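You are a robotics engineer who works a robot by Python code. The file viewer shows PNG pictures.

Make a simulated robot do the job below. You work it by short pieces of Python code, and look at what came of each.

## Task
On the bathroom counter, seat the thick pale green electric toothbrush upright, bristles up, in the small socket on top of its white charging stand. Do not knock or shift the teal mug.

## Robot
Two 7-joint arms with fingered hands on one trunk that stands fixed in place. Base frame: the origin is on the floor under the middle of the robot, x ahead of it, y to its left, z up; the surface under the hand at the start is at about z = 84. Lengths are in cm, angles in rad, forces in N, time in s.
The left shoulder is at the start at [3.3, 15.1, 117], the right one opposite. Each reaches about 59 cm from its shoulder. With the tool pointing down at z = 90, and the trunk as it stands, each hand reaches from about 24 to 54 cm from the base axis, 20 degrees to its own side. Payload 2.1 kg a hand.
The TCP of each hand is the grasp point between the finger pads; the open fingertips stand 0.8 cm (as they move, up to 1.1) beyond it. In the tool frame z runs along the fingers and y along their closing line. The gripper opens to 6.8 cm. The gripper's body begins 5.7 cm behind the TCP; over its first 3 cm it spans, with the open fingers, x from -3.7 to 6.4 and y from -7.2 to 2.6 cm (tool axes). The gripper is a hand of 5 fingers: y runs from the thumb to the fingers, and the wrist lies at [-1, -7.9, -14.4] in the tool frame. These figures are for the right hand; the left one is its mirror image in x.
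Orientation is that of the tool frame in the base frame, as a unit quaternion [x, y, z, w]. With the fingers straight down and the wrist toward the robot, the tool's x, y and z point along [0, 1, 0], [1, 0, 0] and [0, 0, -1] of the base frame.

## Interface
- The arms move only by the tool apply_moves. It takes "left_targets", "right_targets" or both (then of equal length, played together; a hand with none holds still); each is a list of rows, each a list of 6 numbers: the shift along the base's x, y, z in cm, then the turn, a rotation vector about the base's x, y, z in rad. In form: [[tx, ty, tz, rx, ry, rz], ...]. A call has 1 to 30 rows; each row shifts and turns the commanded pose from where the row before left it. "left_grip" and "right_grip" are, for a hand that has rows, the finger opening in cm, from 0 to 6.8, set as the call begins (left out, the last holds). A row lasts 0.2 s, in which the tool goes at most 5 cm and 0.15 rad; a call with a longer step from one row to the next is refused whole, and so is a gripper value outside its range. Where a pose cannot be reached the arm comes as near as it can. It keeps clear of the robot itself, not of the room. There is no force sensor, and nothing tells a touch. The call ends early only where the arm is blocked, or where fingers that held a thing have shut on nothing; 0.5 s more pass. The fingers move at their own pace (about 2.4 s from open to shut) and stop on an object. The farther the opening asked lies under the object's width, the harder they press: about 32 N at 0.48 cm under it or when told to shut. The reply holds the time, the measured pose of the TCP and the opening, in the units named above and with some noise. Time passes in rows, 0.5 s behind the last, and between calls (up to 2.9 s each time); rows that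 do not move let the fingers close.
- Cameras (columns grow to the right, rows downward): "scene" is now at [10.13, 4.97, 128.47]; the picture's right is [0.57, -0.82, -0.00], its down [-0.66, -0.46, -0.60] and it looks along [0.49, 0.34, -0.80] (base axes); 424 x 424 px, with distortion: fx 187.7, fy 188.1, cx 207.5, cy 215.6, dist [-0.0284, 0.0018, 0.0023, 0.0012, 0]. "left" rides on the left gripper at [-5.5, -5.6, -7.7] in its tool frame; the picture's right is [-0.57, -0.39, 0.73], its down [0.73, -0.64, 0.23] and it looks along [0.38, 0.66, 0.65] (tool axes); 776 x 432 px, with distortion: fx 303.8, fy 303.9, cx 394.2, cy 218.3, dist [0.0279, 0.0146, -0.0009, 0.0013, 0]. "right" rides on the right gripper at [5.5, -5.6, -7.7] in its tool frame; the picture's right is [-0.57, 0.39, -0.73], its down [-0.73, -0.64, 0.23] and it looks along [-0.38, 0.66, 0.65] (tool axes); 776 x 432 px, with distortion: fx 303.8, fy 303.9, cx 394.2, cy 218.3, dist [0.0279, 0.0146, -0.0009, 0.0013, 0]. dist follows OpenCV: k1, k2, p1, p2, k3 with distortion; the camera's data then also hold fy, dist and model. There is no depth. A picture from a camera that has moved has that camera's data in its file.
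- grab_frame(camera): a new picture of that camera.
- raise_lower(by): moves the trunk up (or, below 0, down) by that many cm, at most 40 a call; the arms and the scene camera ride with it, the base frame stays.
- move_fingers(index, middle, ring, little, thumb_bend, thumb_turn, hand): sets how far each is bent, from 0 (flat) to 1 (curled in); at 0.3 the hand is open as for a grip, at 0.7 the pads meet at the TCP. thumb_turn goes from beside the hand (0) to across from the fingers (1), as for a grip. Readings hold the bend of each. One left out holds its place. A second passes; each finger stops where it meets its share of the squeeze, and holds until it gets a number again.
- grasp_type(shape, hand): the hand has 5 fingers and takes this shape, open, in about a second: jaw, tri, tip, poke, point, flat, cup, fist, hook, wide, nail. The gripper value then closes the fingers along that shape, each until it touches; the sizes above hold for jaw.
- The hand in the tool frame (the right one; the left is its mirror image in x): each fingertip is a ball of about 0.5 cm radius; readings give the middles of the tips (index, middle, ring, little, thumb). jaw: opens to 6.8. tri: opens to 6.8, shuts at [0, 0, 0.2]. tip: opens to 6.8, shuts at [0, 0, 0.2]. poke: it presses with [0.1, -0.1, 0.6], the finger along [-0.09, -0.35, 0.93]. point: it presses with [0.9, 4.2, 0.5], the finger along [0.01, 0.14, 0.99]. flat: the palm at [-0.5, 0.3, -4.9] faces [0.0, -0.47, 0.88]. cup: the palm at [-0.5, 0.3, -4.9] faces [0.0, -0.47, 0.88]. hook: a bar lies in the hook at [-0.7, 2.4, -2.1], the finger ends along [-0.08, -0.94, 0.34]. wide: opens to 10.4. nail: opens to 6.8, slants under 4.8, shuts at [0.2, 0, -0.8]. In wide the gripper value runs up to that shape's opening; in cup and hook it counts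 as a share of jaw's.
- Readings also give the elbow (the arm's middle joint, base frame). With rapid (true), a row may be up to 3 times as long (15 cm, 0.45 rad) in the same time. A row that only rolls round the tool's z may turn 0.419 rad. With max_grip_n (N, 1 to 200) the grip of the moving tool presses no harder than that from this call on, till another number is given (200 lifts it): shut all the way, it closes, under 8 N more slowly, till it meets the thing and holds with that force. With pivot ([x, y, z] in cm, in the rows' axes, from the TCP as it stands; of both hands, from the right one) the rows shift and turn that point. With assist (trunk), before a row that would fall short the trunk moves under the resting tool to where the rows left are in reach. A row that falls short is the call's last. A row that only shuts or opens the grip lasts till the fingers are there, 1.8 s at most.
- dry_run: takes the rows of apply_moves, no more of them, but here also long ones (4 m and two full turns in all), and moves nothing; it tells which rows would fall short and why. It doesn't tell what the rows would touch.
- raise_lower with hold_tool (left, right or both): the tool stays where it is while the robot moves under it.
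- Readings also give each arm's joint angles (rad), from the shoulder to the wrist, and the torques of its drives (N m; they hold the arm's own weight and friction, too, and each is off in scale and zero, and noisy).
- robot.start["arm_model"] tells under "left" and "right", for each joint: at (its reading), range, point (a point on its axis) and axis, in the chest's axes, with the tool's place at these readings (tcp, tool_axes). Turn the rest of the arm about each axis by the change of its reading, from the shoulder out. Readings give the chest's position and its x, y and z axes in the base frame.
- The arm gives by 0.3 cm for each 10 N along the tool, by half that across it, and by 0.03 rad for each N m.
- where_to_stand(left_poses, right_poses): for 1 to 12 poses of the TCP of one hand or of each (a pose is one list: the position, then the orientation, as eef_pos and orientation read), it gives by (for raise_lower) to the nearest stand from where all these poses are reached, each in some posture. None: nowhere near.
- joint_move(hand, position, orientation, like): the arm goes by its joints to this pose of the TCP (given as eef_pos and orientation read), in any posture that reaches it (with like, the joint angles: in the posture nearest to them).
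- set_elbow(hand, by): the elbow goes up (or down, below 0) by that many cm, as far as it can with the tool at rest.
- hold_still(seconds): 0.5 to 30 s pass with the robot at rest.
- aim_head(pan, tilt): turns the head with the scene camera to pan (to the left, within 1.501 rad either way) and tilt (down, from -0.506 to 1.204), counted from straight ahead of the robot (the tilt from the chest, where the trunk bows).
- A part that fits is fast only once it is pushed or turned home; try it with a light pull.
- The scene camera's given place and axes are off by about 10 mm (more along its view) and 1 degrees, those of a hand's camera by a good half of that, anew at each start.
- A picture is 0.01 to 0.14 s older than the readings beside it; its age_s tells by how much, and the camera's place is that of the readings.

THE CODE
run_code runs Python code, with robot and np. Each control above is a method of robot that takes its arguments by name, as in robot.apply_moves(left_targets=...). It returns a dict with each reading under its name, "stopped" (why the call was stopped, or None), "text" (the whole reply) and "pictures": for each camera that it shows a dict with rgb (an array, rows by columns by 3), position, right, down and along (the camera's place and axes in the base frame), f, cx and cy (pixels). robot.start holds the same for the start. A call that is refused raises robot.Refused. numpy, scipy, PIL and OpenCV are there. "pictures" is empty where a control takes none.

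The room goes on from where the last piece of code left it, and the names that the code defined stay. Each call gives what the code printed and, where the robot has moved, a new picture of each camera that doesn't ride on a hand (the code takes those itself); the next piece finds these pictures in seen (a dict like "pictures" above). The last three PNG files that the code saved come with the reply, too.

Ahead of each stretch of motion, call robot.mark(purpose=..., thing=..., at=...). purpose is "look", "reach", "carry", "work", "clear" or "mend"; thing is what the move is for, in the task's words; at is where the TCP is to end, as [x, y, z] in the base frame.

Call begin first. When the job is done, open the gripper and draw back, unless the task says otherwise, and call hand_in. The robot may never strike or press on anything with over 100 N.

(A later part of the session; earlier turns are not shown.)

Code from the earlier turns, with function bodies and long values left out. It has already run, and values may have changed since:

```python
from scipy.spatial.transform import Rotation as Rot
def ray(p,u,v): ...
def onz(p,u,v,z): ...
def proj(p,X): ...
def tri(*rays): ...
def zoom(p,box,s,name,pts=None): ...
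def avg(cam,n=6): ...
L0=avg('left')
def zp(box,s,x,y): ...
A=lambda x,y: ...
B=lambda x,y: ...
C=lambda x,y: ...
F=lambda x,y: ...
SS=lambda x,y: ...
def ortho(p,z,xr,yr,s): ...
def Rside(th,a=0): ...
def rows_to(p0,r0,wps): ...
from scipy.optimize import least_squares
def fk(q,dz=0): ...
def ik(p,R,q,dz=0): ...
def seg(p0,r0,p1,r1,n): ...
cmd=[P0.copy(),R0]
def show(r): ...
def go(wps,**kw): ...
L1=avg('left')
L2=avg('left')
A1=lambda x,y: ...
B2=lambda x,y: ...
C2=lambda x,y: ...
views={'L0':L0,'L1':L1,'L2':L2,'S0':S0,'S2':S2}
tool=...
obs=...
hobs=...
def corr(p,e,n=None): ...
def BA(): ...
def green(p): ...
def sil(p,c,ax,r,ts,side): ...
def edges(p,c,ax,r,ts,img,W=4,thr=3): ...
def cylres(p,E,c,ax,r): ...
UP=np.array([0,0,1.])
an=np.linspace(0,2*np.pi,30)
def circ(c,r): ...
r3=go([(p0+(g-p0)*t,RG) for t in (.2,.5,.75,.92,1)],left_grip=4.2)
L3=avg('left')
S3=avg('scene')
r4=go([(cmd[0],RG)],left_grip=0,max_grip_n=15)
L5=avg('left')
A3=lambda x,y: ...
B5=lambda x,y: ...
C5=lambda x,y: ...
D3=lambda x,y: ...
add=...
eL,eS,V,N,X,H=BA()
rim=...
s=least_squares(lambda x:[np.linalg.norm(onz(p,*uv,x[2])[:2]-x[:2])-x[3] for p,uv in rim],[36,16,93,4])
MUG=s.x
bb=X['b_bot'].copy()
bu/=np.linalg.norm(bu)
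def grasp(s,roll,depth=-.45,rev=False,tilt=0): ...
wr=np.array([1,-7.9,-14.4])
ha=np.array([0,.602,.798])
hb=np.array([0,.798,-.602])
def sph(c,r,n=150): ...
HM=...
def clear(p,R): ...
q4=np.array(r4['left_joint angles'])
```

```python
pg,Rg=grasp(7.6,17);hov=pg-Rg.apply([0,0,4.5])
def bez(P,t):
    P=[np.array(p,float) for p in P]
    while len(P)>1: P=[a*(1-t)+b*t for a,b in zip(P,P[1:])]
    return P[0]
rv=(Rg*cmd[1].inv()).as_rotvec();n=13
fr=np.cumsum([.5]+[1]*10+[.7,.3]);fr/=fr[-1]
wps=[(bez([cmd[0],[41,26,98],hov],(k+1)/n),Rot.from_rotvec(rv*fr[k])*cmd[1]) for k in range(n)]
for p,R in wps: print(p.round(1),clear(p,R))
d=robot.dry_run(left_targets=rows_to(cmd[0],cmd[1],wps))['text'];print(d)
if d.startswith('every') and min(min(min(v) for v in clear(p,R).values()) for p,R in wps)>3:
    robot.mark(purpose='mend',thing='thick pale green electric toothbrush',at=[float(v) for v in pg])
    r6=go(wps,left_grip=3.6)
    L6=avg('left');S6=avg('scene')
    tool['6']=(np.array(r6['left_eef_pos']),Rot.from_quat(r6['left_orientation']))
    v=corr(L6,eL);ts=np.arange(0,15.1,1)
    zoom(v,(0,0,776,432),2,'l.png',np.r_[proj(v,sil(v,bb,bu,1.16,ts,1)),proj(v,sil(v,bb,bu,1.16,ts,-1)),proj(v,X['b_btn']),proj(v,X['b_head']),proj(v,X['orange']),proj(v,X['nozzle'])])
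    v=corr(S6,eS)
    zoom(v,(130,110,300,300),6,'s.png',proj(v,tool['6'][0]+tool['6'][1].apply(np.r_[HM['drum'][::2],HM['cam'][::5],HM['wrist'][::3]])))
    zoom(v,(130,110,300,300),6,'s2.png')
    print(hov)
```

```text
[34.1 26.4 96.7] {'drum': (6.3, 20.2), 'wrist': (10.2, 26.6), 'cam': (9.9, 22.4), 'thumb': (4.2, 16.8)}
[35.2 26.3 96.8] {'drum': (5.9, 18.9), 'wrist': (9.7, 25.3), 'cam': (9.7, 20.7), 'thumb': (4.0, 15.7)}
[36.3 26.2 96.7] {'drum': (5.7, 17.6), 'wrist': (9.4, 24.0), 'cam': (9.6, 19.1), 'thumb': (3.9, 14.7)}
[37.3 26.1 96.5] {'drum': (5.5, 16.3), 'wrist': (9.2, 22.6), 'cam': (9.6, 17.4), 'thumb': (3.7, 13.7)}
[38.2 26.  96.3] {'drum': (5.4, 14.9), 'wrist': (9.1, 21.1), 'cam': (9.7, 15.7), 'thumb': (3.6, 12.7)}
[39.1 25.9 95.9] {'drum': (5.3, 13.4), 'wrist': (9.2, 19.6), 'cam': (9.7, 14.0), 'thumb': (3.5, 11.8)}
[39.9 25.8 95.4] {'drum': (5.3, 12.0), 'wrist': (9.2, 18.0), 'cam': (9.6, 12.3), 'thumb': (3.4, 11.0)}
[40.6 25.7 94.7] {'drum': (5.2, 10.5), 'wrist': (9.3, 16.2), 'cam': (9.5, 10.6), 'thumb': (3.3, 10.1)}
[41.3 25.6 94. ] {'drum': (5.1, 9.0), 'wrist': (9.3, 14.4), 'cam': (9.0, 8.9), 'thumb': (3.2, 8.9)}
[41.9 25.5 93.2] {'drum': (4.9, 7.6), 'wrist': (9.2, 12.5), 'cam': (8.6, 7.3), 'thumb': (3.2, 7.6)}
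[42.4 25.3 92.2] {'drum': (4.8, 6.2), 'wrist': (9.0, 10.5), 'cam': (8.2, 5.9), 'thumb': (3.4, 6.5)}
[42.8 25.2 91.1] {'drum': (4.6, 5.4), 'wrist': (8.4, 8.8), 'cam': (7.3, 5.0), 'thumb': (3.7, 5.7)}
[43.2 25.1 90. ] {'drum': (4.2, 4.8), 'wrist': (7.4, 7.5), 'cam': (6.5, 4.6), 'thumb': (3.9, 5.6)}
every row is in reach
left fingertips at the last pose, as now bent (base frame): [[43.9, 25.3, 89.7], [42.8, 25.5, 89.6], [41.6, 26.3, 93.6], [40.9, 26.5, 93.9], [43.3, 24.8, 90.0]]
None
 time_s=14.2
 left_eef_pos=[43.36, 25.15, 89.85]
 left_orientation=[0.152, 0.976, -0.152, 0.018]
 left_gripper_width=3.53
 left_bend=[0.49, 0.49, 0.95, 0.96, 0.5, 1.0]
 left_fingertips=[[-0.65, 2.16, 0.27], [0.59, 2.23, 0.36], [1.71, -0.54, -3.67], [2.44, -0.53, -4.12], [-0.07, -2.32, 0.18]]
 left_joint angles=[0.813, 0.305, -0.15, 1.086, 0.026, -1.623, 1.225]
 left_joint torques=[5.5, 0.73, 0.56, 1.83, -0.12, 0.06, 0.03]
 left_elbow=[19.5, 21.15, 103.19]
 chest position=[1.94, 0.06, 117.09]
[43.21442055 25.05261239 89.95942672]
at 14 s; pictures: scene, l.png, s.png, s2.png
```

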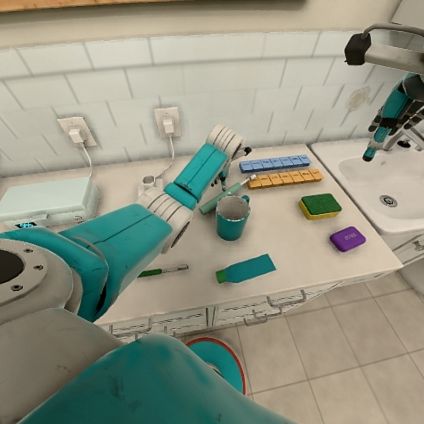

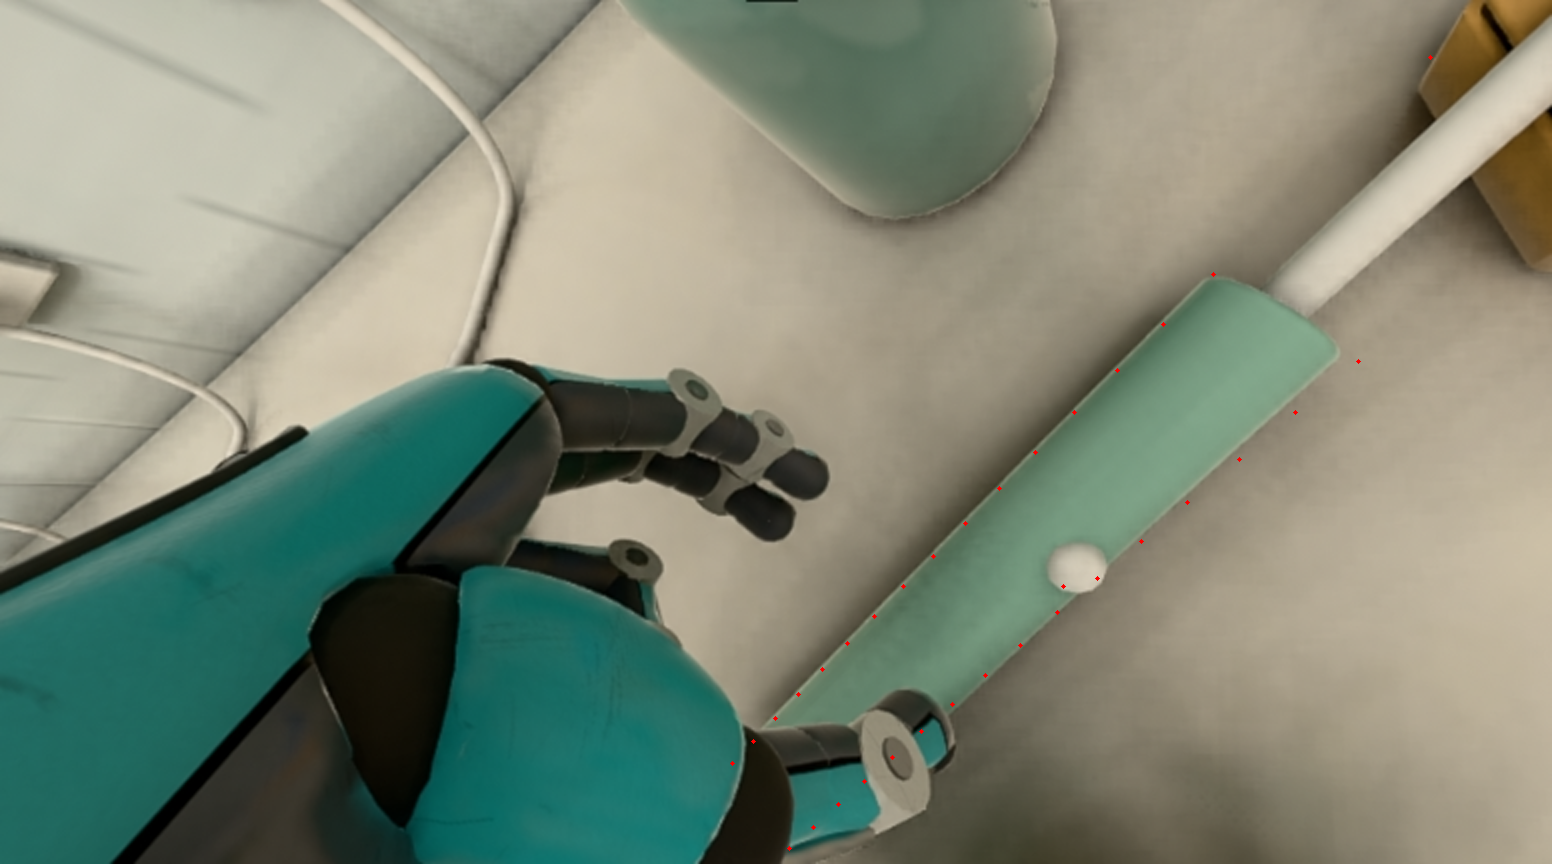

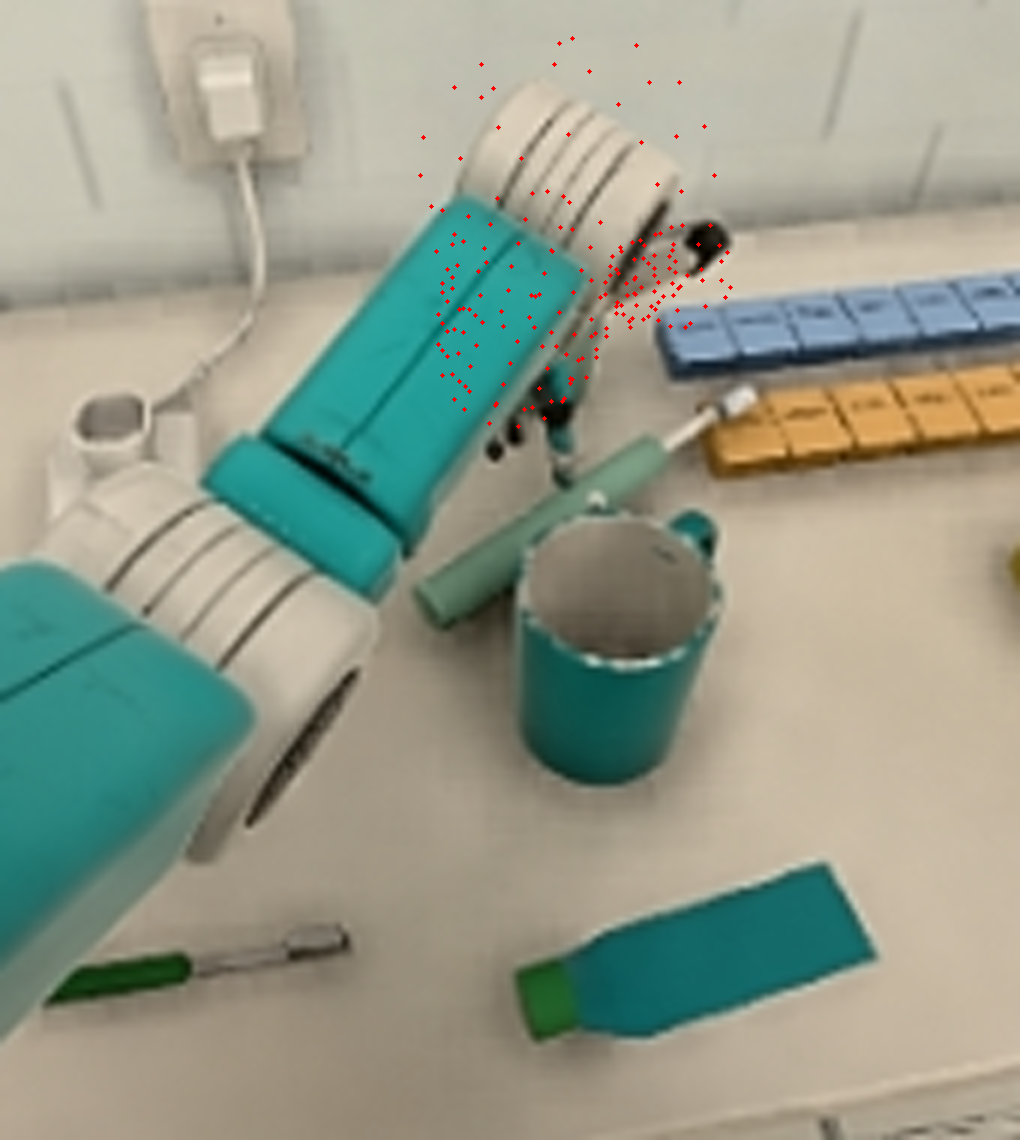

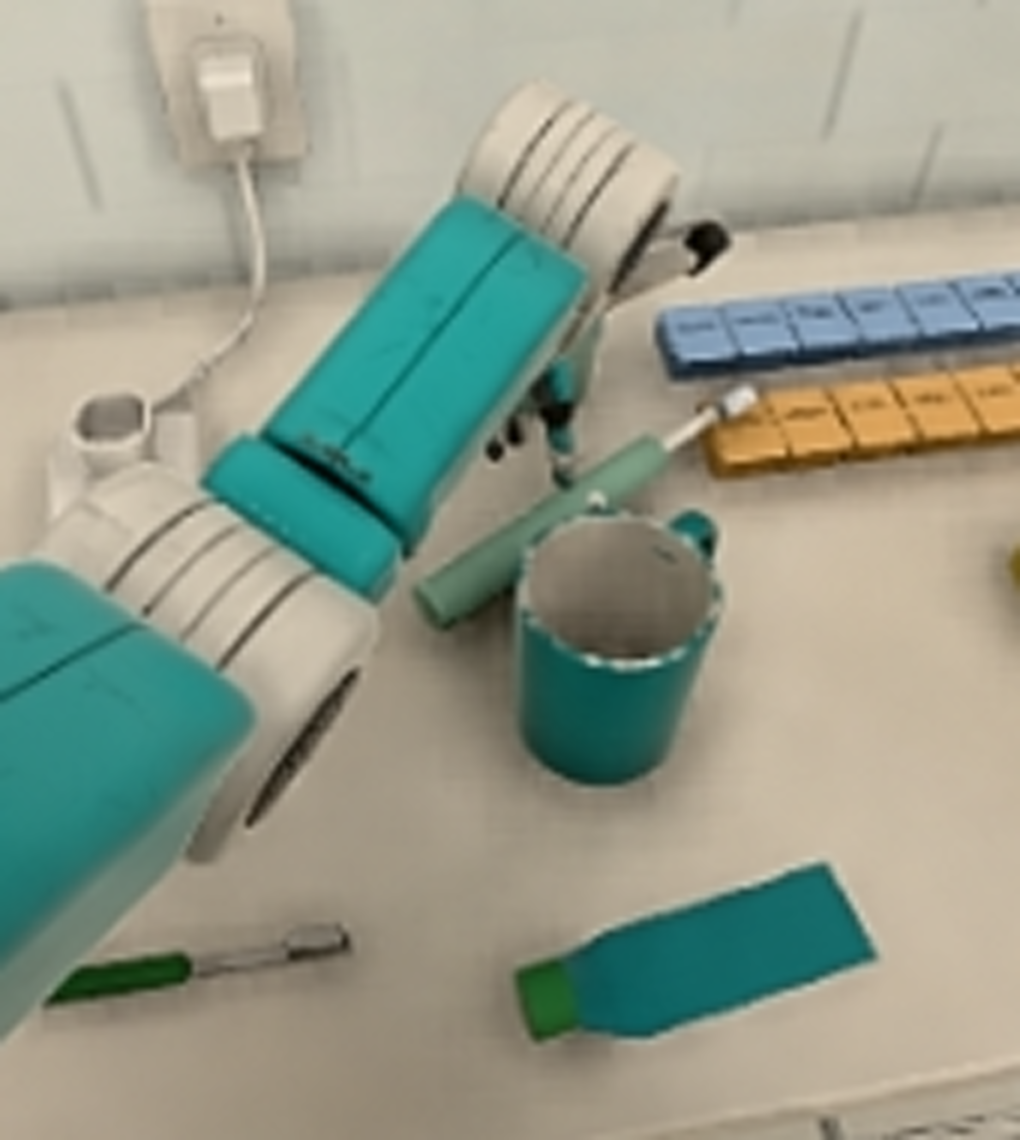

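```python
views['L6']=L6;views['S6']=S6
obs['b_btn']['L6']=F(1077,568)
obs['plBR']['L6']=F(58,265)
E6=lambda x,y: zp((130,110),6,x,y)
obs['b_btn']['S6']=E6(596,500);obs['screw']['S6']=E6(219,20);obs['socket']['S6']=E6(113,417)
eL,eS,V,N,X,H=BA()
print(N.round(3));print({k:X[k].round(2) for k in ['b_btn','b_bot','b_head','socket','bodytop','button']})
def axr(p,E,c,ax):
    out=[]
    for u,v in E:
        o,d=ray(p,u,v);n=np.cross(d,ax);nn=np.linalg.norm(n);n/=nn
        t=np.linalg.lstsq(np.stack([ax,-d],1),o-c,rcond=None)[0][0]
        out.append((t,(o-c)@n))
    return np.array(out)
import matplotlib; matplotlib.use('Agg'); import matplotlib.pyplot as plt
fig,ax_=plt.subplots(2,1,figsize=(12,10))
c0=np.array([*X['bodytop'][:2],84.25])
for v in ['L0','L1','L2','L3']:
    E=edges(V[v],c0,UP,1.15,np.arange(.8 if v in('L0','L1') else 8,14.5,.2),green(V[v]),W=6)
    a=axr(V[v],E,c0,UP)
    for sg,m in((1,'+'),(-1,'.')): k=a[:,1]*sg>0;ax_[0].plot(a[k,0],abs(a[k,1]),m,label=v+m)
VL={'L5':dict(V['L3'],rgb=L5['rgb']),'L6':V['L6'],'S6':V['S6']}
EL={}
for v in VL:
    EL[v]=edges(VL[v],bb,bu,1.15,np.arange(.8 if v!='L6' else 5,14.5,.2),green(VL[v]),W=9 if v[0]=='L' else 3)
    a=axr(VL[v],EL[v],bb,bu)
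    for sg,m in((1,'+'),(-1,'.')): k=a[:,1]*sg>0;ax_[1].plot(a[k,0],abs(a[k,1]),m,label=v+m)
for a in ax_: a.legend();a.grid();a.set_ylim(.7,1.6)
fig.savefig('p.png')
```

```text
big socket L3 [ 0.85 -0.  ]
  big button L0 [-0.11  0.75]
  big bodytop L0 [0.12 0.69]
  big bodytop L1 [ 0.27 -0.87]
  big headcorner L0 [-0.72 -0.39]
  big headcorner L1 [-0.1   0.71]
  big headcorner L2 [0.04 0.73]
  big pumpneck L0 [-0.48  0.61]
  big plBR L2 [15.46  2.1 ]
  big plBR S2 [-4.26 14.55]
  big plBR L3 [-0.22 -7.03]
  big pl2BR S2 [ 1.02 -0.86]
  big pl2TR S2 [ 0.98 -0.27]
  big nozzle L2 [-0.77 -0.57]
  big nozzle L0 [ 0.43 -1.04]
hand [-0.3658 -0.2911  0.8055  0.0045  0.0052  0.0095] scene [-0.584   0.2564  1.2666 -0.0063 -0.0052  0.002 ] cost 141.88149529489687
[[-0.047  0.003 -0.038  0.001 -0.001 -0.   ]
 [ 0.092  0.018  0.053 -0.002 -0.    -0.002]
 [-0.005  0.007  0.015  0.    -0.     0.   ]
 [ 0.001  0.002  0.    -0.     0.    -0.   ]
 [-0.    -0.001  0.014 -0.    -0.     0.   ]
 [-0.002 -0.027 -0.028  0.     0.002  0.001]
 [-0.001 -0.001 -0.005  0.     0.     0.   ]
 [-0.002 -0.007  0.008  0.     0.     0.001]
 [-0.001  0.001 -0.007  0.    -0.    -0.001]]
{'b_btn': array([45.17, 22.35, 86.82]), 'b_bot': array([36.05, 26.12, 85.25]), 'b_head': array([55.05, 19.79, 87.18]), 'socket': array([34.04, 43.86, 89.42]), 'bodytop': array([33.36, 26.45, 99.2 ]), 'button': array([32.5 , 25.66, 94.2 ])}
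Traceback (most recent call last):
  File "code19", line 16, in <module>
    import matplotlib; matplotlib.use('Agg'); import matplotlib.pyplot as plt
    ^^^^^^^^^^^^^^^^^
ModuleNotFoundError: No module named 'matplotlib'
at 14 s; pictures: none, as the robot has not moved
```

```python
obs['plBR'].pop('L6');obs['plBL']={'L2':B2(67,301),'L3':A3(67,373),'L6':F(58,265)}
eL,eS,V,N,X,H=BA()
print(N.round(3));print({k:X[k].round(2) for k in ['b_btn','b_bot','b_head','socket','bodytop','button','plBL']})
def prof(a):
    for sg in (1,-1):
        k=a[:,1]*sg>0
        print('   ',sg,' '.join(f"{np.median(abs(a[k&(a[:,0]>=t)&(a[:,0]<t+1),1])):.2f}" if (k&(a[:,0]>=t)&(a[:,0]<t+1)).any() else ' -- ' for t in range(0,15)))
c0=np.array([*X['bodytop'][:2],84.25])
for v in ['L0','L1','L2','L3']:
    E=edges(V[v],c0,UP,1.15,np.arange(.8 if v in('L0','L1') else 8,14.5,.2),green(V[v]),W=6);print(v);prof(axr(V[v],E,c0,UP))
VL={'L5':dict(V['L3'],rgb=L5['rgb']),'L6':V['L6'],'S6':V['S6']};EL={}
for v in VL:
    EL[v]=edges(VL[v],bb,bu,1.15,np.arange(.8 if v!='L6' else 5,14.5,.2),green(VL[v]),W=9 if v[0]=='L' else 3);print(v);prof(axr(VL[v],EL[v],bb,bu))
```

```text
big socket L3 [ 0.93 -0.03]
  big button L0 [-0.11  0.71]
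  big bodytop L1 [ 0.29 -0.87]
  big headcorner L0 [-0.71 -0.4 ]
  big headcorner L1 [-0.11  0.71]
  big headcorner L2 [0.09 0.74]
  big pump L0 [-0.35 -0.67]
  big pumpneck L0 [-0.51  0.58]
  big pl2BR S2 [ 1.08 -0.69]
  big pl2TR S2 [ 0.93 -0.26]
  big nozzle L2 [-0.73 -0.57]
  big nozzle L0 [ 0.45 -1.06]
  big plBL L2 [13.55  3.26]
  big plBL L3 [-0.78 -4.33]
hand [-0.3767 -0.2773  0.8552  0.0047  0.005   0.0082] scene [-0.5372  0.268   1.2563 -0.0056 -0.0056  0.0014] cost 83.46512483753315
[[-0.053  0.002 -0.048  0.001 -0.001 -0.   ]
 [ 0.089  0.014  0.046 -0.001 -0.    -0.001]
 [-0.005  0.007  0.015  0.    -0.     0.   ]
 [ 0.001  0.002  0.001 -0.     0.    -0.   ]
 [ 0.002 -0.002  0.012  0.    -0.     0.   ]
 [-0.    -0.028 -0.023  0.     0.002  0.001]
 [-0.003 -0.001 -0.005 -0.     0.     0.   ]
 [-0.002 -0.001  0.01   0.     0.     0.001]
 [-0.001  0.001 -0.007  0.    -0.    -0.001]]
{'b_btn': array([45.16, 22.37, 86.85]), 'b_bot': array([36.08, 26.13, 85.24]), 'b_head': array([55.11, 19.81, 87.17]), 'socket': array([34.1 , 43.93, 89.35]), 'bodytop': array([33.42, 26.48, 99.16]), 'button': array([32.57, 25.68, 94.16]), 'plBL': array([41.18, 43.79, 95.66])}
L0
    1 1.19 1.19 1.19 1.19 1.17 1.16 1.16 1.15 1.19 1.11 1.11 1.09 1.08 1.07 1.05
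    -1 1.34 1.33 1.30 1.29 1.27 1.26 1.23 1.21 1.19 1.18 1.16 1.14 1.11 1.10 1.07
L1
    1 1.20 1.19 1.18 1.17 1.15 1.14 1.14 1.12 1.14 1.10 1.08 1.07 1.05 1.05 1.03
    -1 1.38 1.36 1.35 1.33 1.32 1.28 1.27 1.24 1.23 1.20 1.19 1.17 1.16 1.13 1.10
L2
    1  --   --   --   --   --   --   --  1.12 1.11 1.11 1.10 1.06 1.07 1.07 1.07
    -1  --   --   --   --   --   --   --  1.22 1.21 1.16  --   --   --   --   -- 
L3
    1  --   --   --   --   --   --   --   --   --  1.06 1.06 1.06 1.29  --   -- 
    -1  --   --   --   --   --   --   --   --   --  1.23 1.20 1.18 1.16 1.14 1.11
L5
    1  --   --   --   --   --   --   --   --   --  1.13 1.17 1.08 1.06 1.03 1.00
    -1 1.03 0.95 1.07 1.17 1.16 1.16 1.16 1.16 1.14 1.12 1.11 1.10 1.10 1.09 1.09
L6
    1  --   --   --   --   --  1.29 1.21 1.17 1.14 1.12 1.07 1.05 1.02 0.98 0.96
    -1  --   --   --   --  1.23 1.23 1.23 1.22 1.22 1.22 1.21 1.20 1.20 1.19 1.19
S6
    1 1.33 1.35 1.32 1.38 1.53 0.96 0.65 0.59 0.62 1.06 1.57 1.09 1.03 1.03 1.00
    -1 1.15 1.14 1.09 1.09 1.09 1.12 1.12 1.09 1.06 1.00 1.03 1.00 1.00 1.00 0.97
at 14 s; pictures: none, as the robot has not moved
```

```python
obs['plBL'].pop('L6')
print(proj(V['L6'],X['pl2BR']),F(58,265))
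if np.linalg.norm(proj(V['L6'],X['pl2BR'])[0]-F(58,265))<6: obs['pl2BR']['L6']=F(58,265)
eL,eS,V,N,X,H=BA()
print({k:X[k].round(2) for k in ['b_btn','b_bot','b_head','socket','bodytop','button']})
rs=lambda t:1.295-.016*t
VL={'L5':dict(V['L3'],rgb=L5['rgb']),'L6':V['L6'],'S6':V['S6']}
e1=np.cross(UP,bu);e1/=np.linalg.norm(e1);e2=np.cross(bu,e1)
def mk(x):
    u=bu+x[2]*e1+x[3]*e2;return bb+x[0]*e1+x[1]*e2,u/np.linalg.norm(u)
def f(x):
    c_,u=mk(x);out=[]
    for v in VL:
        a=axr(VL[v],EL[v],c_,u);w=np.ones(len(a))
        a0=axr(VL[v],EL[v],bb,bu)
        if v=='S6': w=.5*((a0[:,0]<4)|(a0[:,0]>11.5))
        if v=='L5': w=1.*(a0[:,0]>4)
        out.append(w*(abs(a[:,1])-rs(a[:,0])))
    return np.concatenate(out)
s=least_squares(f,np.zeros(4),loss='cauchy',f_scale=.04);bb2,bu2=mk(s.x);print(s.x,bb2,bu2,np.median(abs(s.fun)))
print('mid',bb2+7.6*bu2,'old',bb+7.6*bu,'button s',(X['b_btn']-bb2)@bu2)
```

```text
[[ 20.31237789 136.10017991]] (28.75, 132.25)
  big socket L3 [ 0.93 -0.06]
  big button L0 [-0.09  0.71]
  big bodytop L1 [ 0.32 -0.94]
  big headcorner L0 [-0.76 -0.37]
  big headcorner L2 [0.06 1.02]
  big pumpneck L0 [-0.53  0.55]
  big pl2BR S2 [ 0.92 -0.74]
  big pl2TR S2 [ 0.86 -0.26]
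  big nozzle L2 [-0.57 -0.49]
  big nozzle L0 [ 0.52 -1.09]
hand [-0.3826 -0.2456  0.8749  0.0049  0.0038  0.004 ] scene [-0.5255  0.273   1.2056 -0.0051 -0.0049 -0.0019] cost 42.04801110549421
{'b_btn': array([45.15, 22.38, 86.91]), 'b_bot': array([36.11, 26.1 , 85.25]), 'b_head': array([55.21, 19.84, 87.18]), 'socket': array([34.17, 44.04, 89.19]), 'bodytop': array([33.47, 26.51, 99.13]), 'button': array([32.63, 25.69, 94.11])}
[-0.08313456 -0.09410026  0.0152034  -0.00522191] [35.90994296 25.96889673 85.38678158] [ 0.95755781 -0.27798929  0.07619046] 0.009487068124880316
mid [43.18738235 23.8561781  85.96582907] old [43.16840127 23.82811586 86.09924661] button s 9.962210428605424
at 14 s; pictures: none, as the robot has not moved
```

```python
bb,bu=bb2,bu2
pg,Rg=grasp(7.8,16,depth=-.45);print(pg,clear(pg,Rg))
cmd[0],cmd[1]=tool['6'][0].copy(),tool['6'][1]
p0=cmd[0].copy()
robot.mark(purpose='mend',thing='thick pale green electric toothbrush',at=[float(v) for v in pg])
r7=go([(p0+(pg-p0)*t,Rg) for t in (.2,.45,.68,.85,.95,1)])
L7=avg('left');S7=avg('scene')
def T(r): return (np.array(r['left_eef_pos']),Rot.from_quat(r['left_orientation']))
tool['7']=T(r7)
def outline(v,c_,u,ts=np.arange(0,15.1,.5)):
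    return np.concatenate([proj(v,sil(v,c_,u,rs(t),[t],sg)) for t in ts for sg in (1,-1)])
v=corr(L7,eL);zoom(v,(0,0,776,432),2,'l.png',np.r_[outline(v,bb,bu),proj(v,X['b_btn'])])
zoom(S7,(130,110,300,300),6,'s2.png')
```

```text
[43.37596323 23.67227303 85.54975675] {'drum': (1.4, 6.4), 'wrist': (2.8, 6.5), 'cam': (3.1, 6.8), 'thumb': (3.1, 8.5)}
None
 time_s=15.8
 left_eef_pos=[43.3, 23.65, 85.67]
 left_orientation=[0.147, 0.979, -0.143, 0.019]
 left_gripper_width=3.53
 left_bend=[0.49, 0.49, 0.95, 0.96, 0.5, 1.0]
 left_fingertips=[[-0.65, 2.16, 0.27], [0.59, 2.23, 0.36], [1.71, -0.54, -3.67], [2.44, -0.53, -4.12], [-0.07, -2.32, 0.18]]
 left_joint angles=[0.789, 0.243, -0.182, 0.932, -0.031, -1.457, 1.306]
 left_joint torques=[5.54, 0.94, 0.56, 1.87, -0.08, 0.09, 0.01]
 left_elbow=[19.54, 19.95, 102.86]
 chest position=[1.94, 0.04, 117.09]
at 16 s; pictures: scene, l.png, s2.png
```

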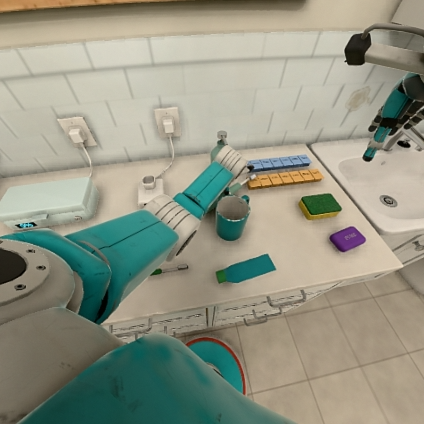

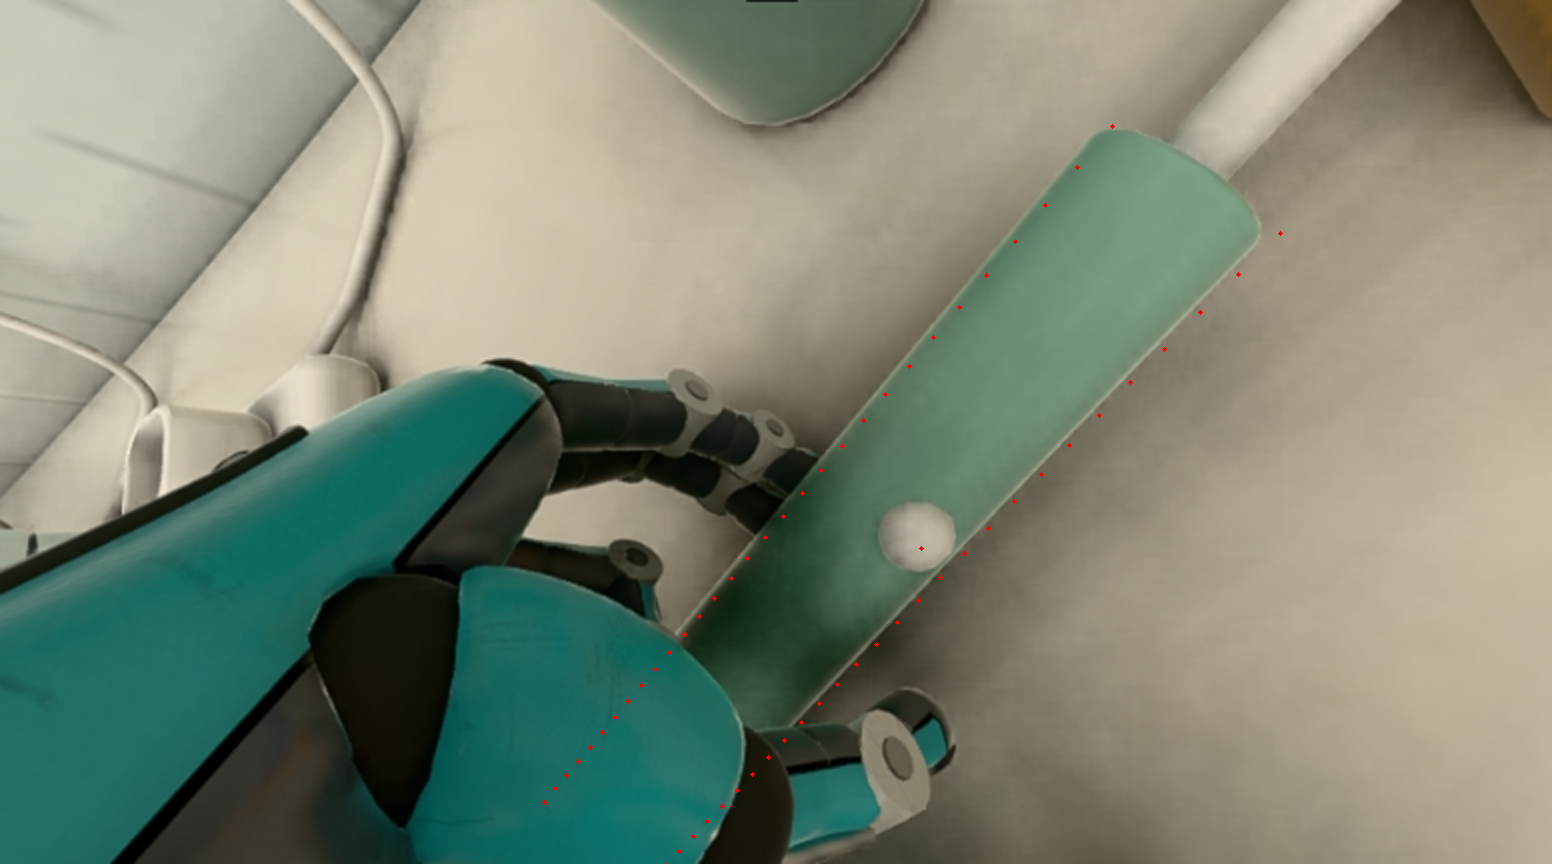

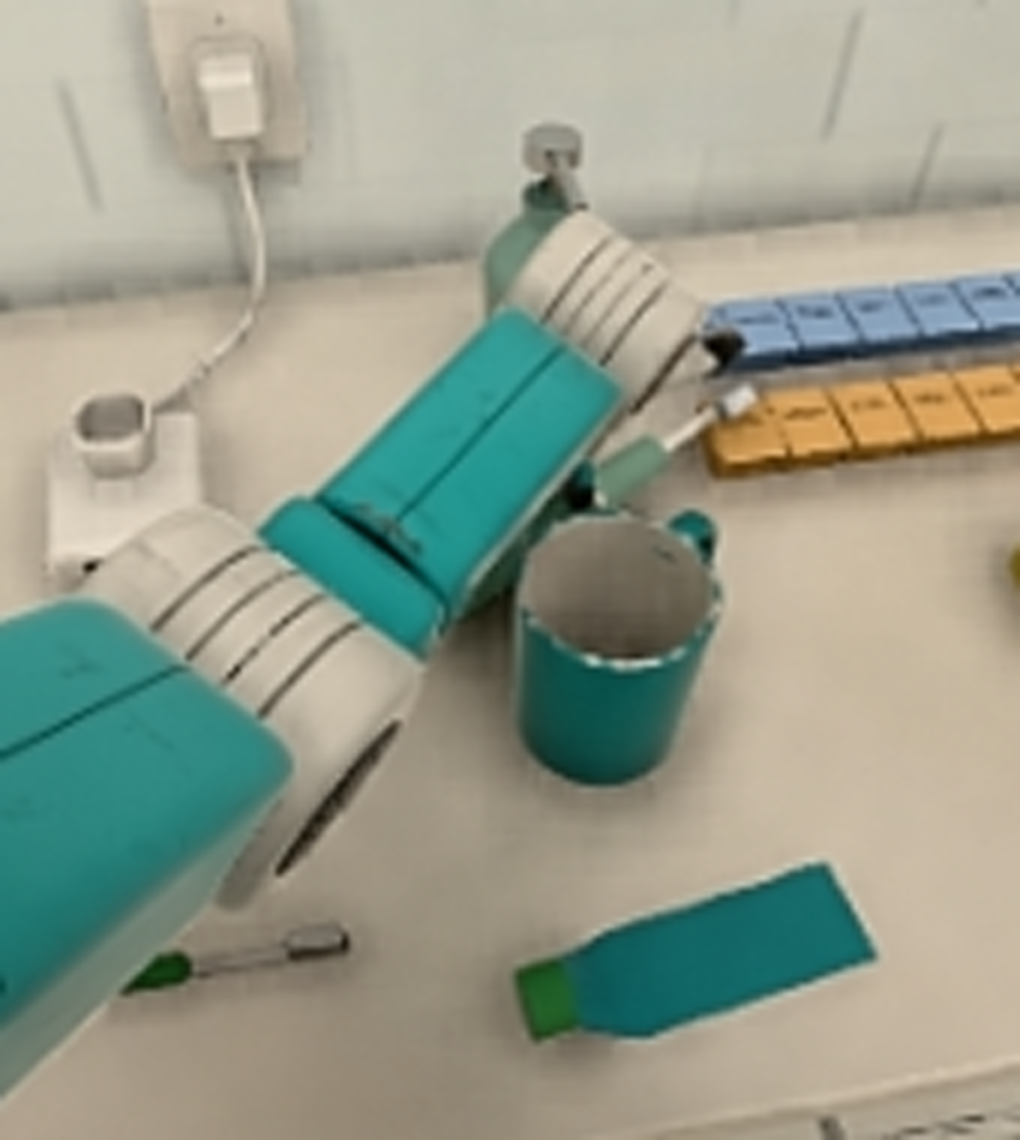

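```python
def camtool(L,tl):
    v=corr(L,eL);p,R=tl;q=dict(v);q['position']=R.inv().apply(v['position']-p)
    for k in ['right','down','along']: q[k]=R.inv().apply(v[k])
    return q
cts=[camtool(L,tool[k]) for L,k in [(L0,'0'),(L1,'1'),(L2,'2'),(L3,'3'),(L6,'6'),(L7,'7')]]
print([q['position'].round(2) for q in cts])
CT=dict(cts[-1])
for k in ['position','right','down','along']: CT[k]=np.mean([q[k] for q in cts],0)
def inhand(L,c_,u,W=10,t0=6.5,name='l.png'):
    v=dict(CT,rgb=L['rgb']);a_=L['rgb'].astype(float);gi=150*(a_[...,1]-a_[...,0])/(a_[...,1]+25)
    for it in range(3):
        E=edges(v,c_,u,1.13,np.arange(t0,14.5,.12),gi,W=W if it<2 else 5,thr=2)
        a1=np.cross(u,[0,0,1.]);a1/=np.linalg.norm(a1);a2=np.cross(u,a1);m=c_+11*u
        def mk(x):
            w=u+x[2]*a1+x[3]*a2;w/=np.linalg.norm(w);return m+x[0]*a1+x[1]*a2-11*w,w
        def f(x):
            a=axr(v,E,*mk(x));return abs(a[:,1])-rs(a[:,0])
        s=least_squares(f,np.zeros(4),loss='cauchy',f_scale=.03);c_,u=mk(s.x)
    zoom(v,(0,0,776,432),2,name,outline(v,c_,u))
    print('in hand: bottom',c_.round(2),'dir',u.round(3),'at x=0',(c_-u*c_[0]/u[0]).round(2),'n',len(E),'res',np.median(abs(s.fun)).round(3))
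    return c_,u
p,R=tool['7'];h7=inhand(L7,R.inv().apply(bb-p),R.inv().apply(bu));print('pred',R.inv().apply(bb-p),R.inv().apply(bu))
m=h7[0]-h7[1]*h7[0][0]/h7[1][0]
if m[2]<-.25 and abs(m[1])<.4:
    r8=go([(cmd[0],cmd[1])],left_grip=1.5,max_grip_n=7)
    L8=avg('left');S8=avg('scene');tool['8']=T(r8)
    h8=inhand(L8,*h7,W=14)
    zoom(S8,(130,110,300,300),6,'s2.png')
```

```text
[array([-5.22, -4.64, -7.33]), array([-5.22, -4.74, -7.56]), array([-5.12, -4.72, -7.44]), array([-5.09, -4.73, -7.52]), array([-5.15, -4.84, -7.59]), array([-5.23, -4.58, -7.41])]
in hand: bottom [7.73 0.34 0.03] dir [-0.999 -0.021 -0.035] at x=0 [ 0.    0.18 -0.25] n 134 res 0.007
pred [ 7.74231624  0.03631271 -0.35448336] [-0.99998582  0.00505677  0.00166723]
at 16 s; pictures: l.png
```

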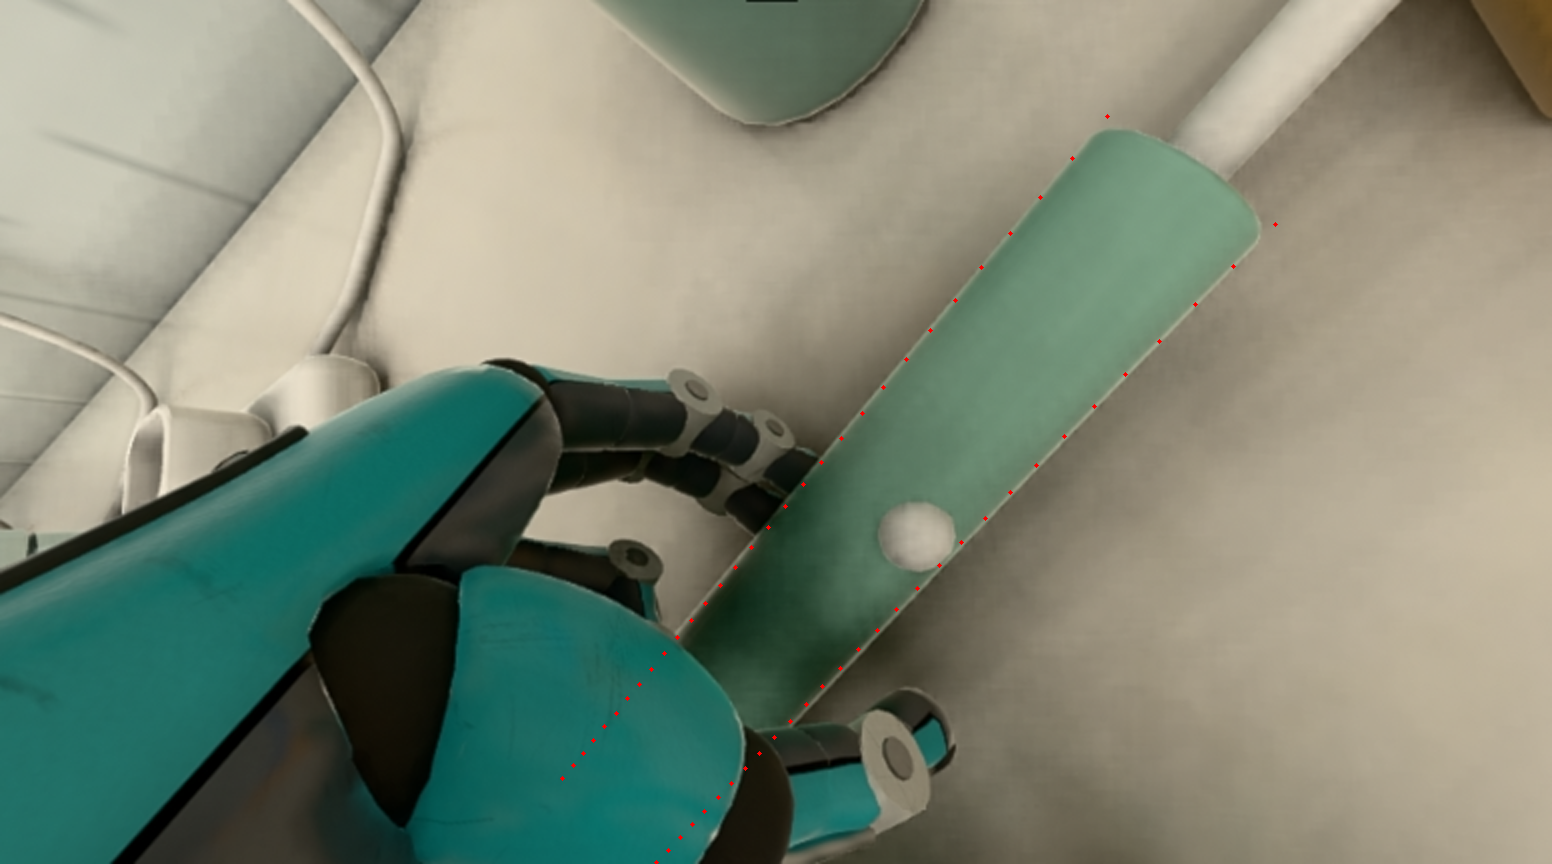

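```python
pn=cmd[0]+cmd[1].apply([0,0.05,0.15])
r8=go([(pn,cmd[1])]*6,left_grip=1.5,max_grip_n=7)
L8=avg('left');S8=avg('scene');tool['8']=T(r8)
h8=inhand(L8,*h7,W=14)
zoom(S8,(130,110,300,300),6,'s2.png')
```

```text
None
 time_s=17.5
 left_eef_pos=[43.37, 23.76, 85.39]
 left_orientation=[0.145, 0.979, -0.143, 0.019]
 left_gripper_width=1.63
 left_bend=[0.61, 0.61, 0.99, 1.0, 0.6, 1.0]
 left_fingertips=[[-0.5, 1.23, 0.27], [0.65, 1.23, 0.25], [1.56, -0.45, -3.98], [2.32, -0.47, -4.34], [-0.03, -1.57, 0.2]]
 left_joint angles=[0.789, 0.243, -0.182, 0.923, -0.031, -1.449, 1.307]
 left_joint torques=[6.39, 0.88, 0.59, 1.91, -0.15, 0.17, 0.03]
 left_elbow=[19.54, 19.95, 102.86]
 chest position=[1.96, 0.06, 117.09]
in hand: bottom [ 7.75 -0.11 -0.34] dir [-1.    -0.002 -0.015] at x=0 [ 0.   -0.13 -0.46] n 134 res 0.008
at 17 s; pictures: scene, l.png, s2.png
```

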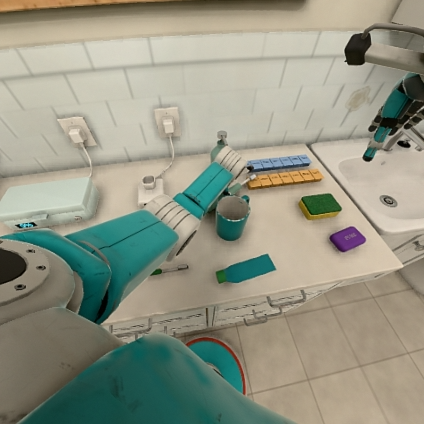

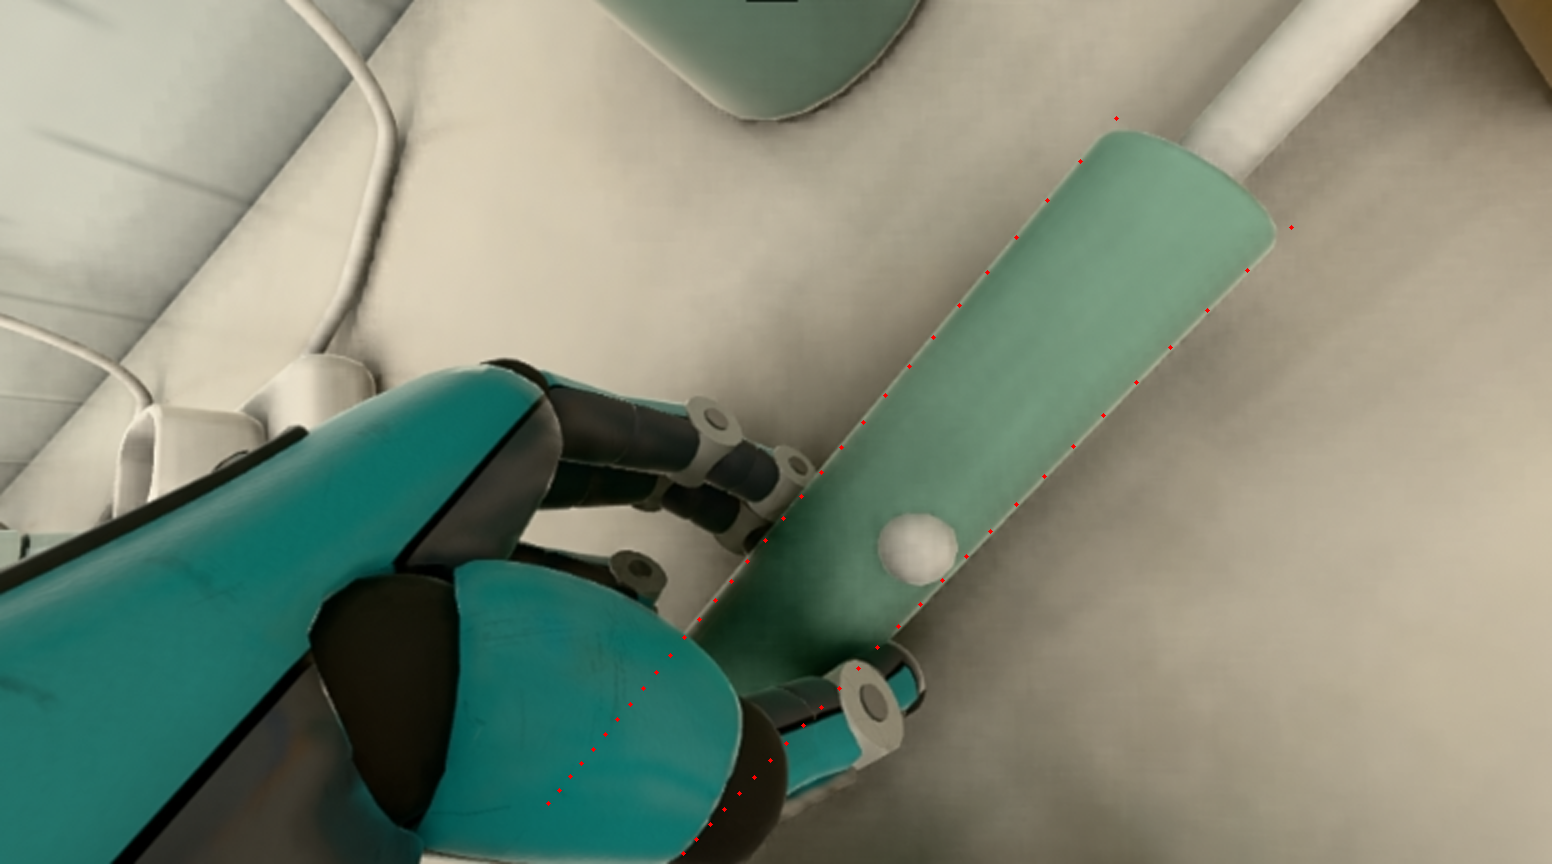

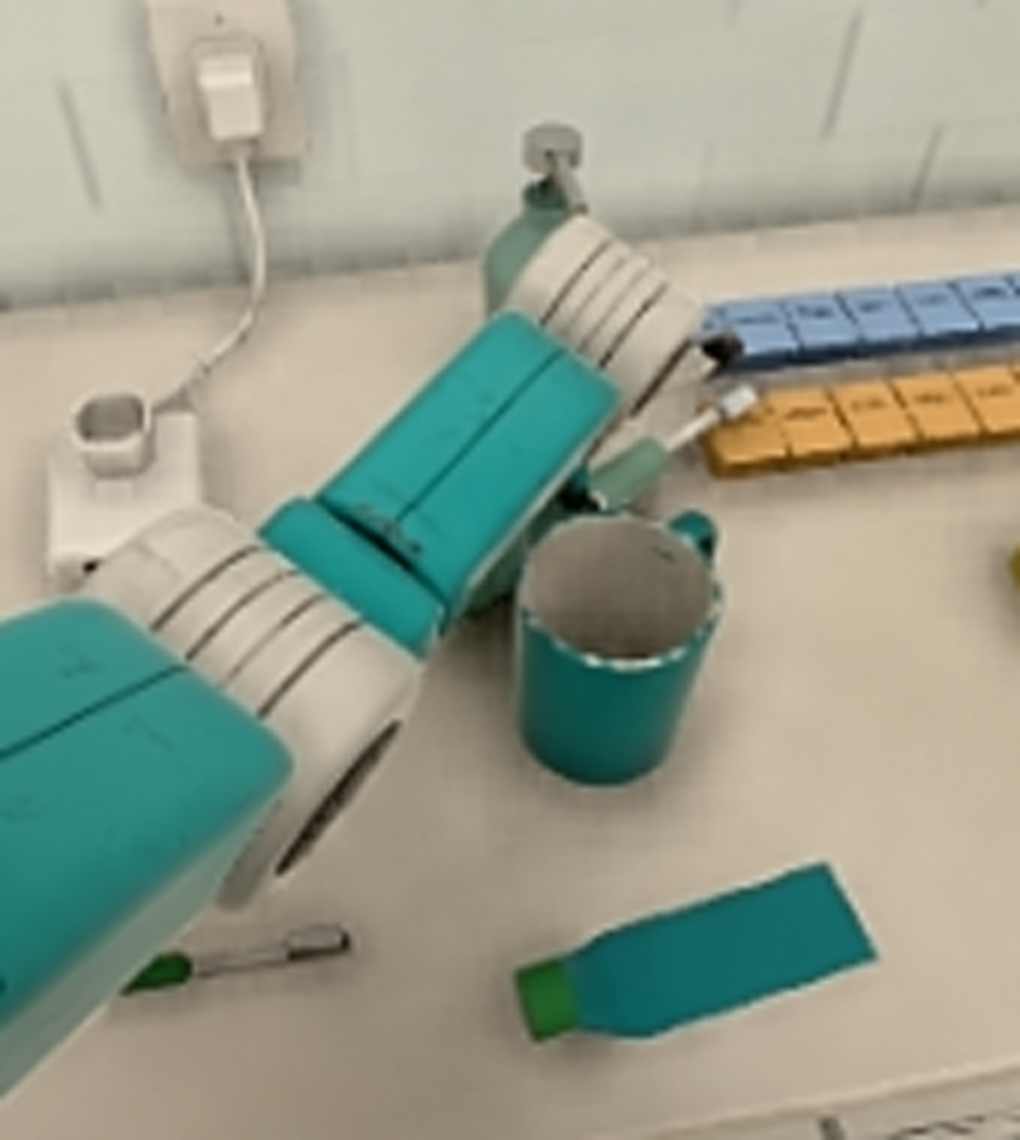

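```python
p0=cmd[0].copy();zb=-cmd[1].apply([0,0,1])
robot.mark(purpose='carry',thing='thick pale green electric toothbrush',at=[34.5,43.8,95.0])
r9=go([(p0,cmd[1])]*2+[(p0+zb*t,cmd[1]) for t in (.3,.9,1.6,2.2)],left_grip=0,max_grip_n=8)
L9=avg('left');S9=avg('scene');tool['9']=T(r9)
h9=inhand(L9,*h8,W=14)
zoom(S9,(130,110,300,300),6,'s2.png')
```

```text
None
 time_s=19.2
 left_eef_pos=[43.3, 24.28, 87.66]
 left_orientation=[0.145, 0.979, -0.143, 0.019]
 left_gripper_width=1.6
 left_bend=[0.62, 0.63, 1.0, 1.0, 0.59, 1.0]
 left_fingertips=[[-0.5, 1.14, 0.27], [0.56, 1.08, 0.19], [1.59, -0.36, -4.3], [2.4, -0.26, -4.56], [0.07, -1.25, 0.08]]
 left_joint angles=[0.785, 0.271, -0.164, 1.03, -0.016, -1.546, 1.276]
 left_joint torques=[6.54, 1.49, 0.66, 1.64, -0.1, 0.2, -0.04]
 left_elbow=[19.16, 20.48, 102.74]
 chest position=[1.95, 0.07, 117.09]
in hand: bottom [ 7.73 -0.13 -1.3 ] dir [-0.998 -0.009  0.063] at x=0 [ 0.   -0.2  -0.81] n 130 res 0.007
at 19 s; pictures: scene, l.png, s2.png
```

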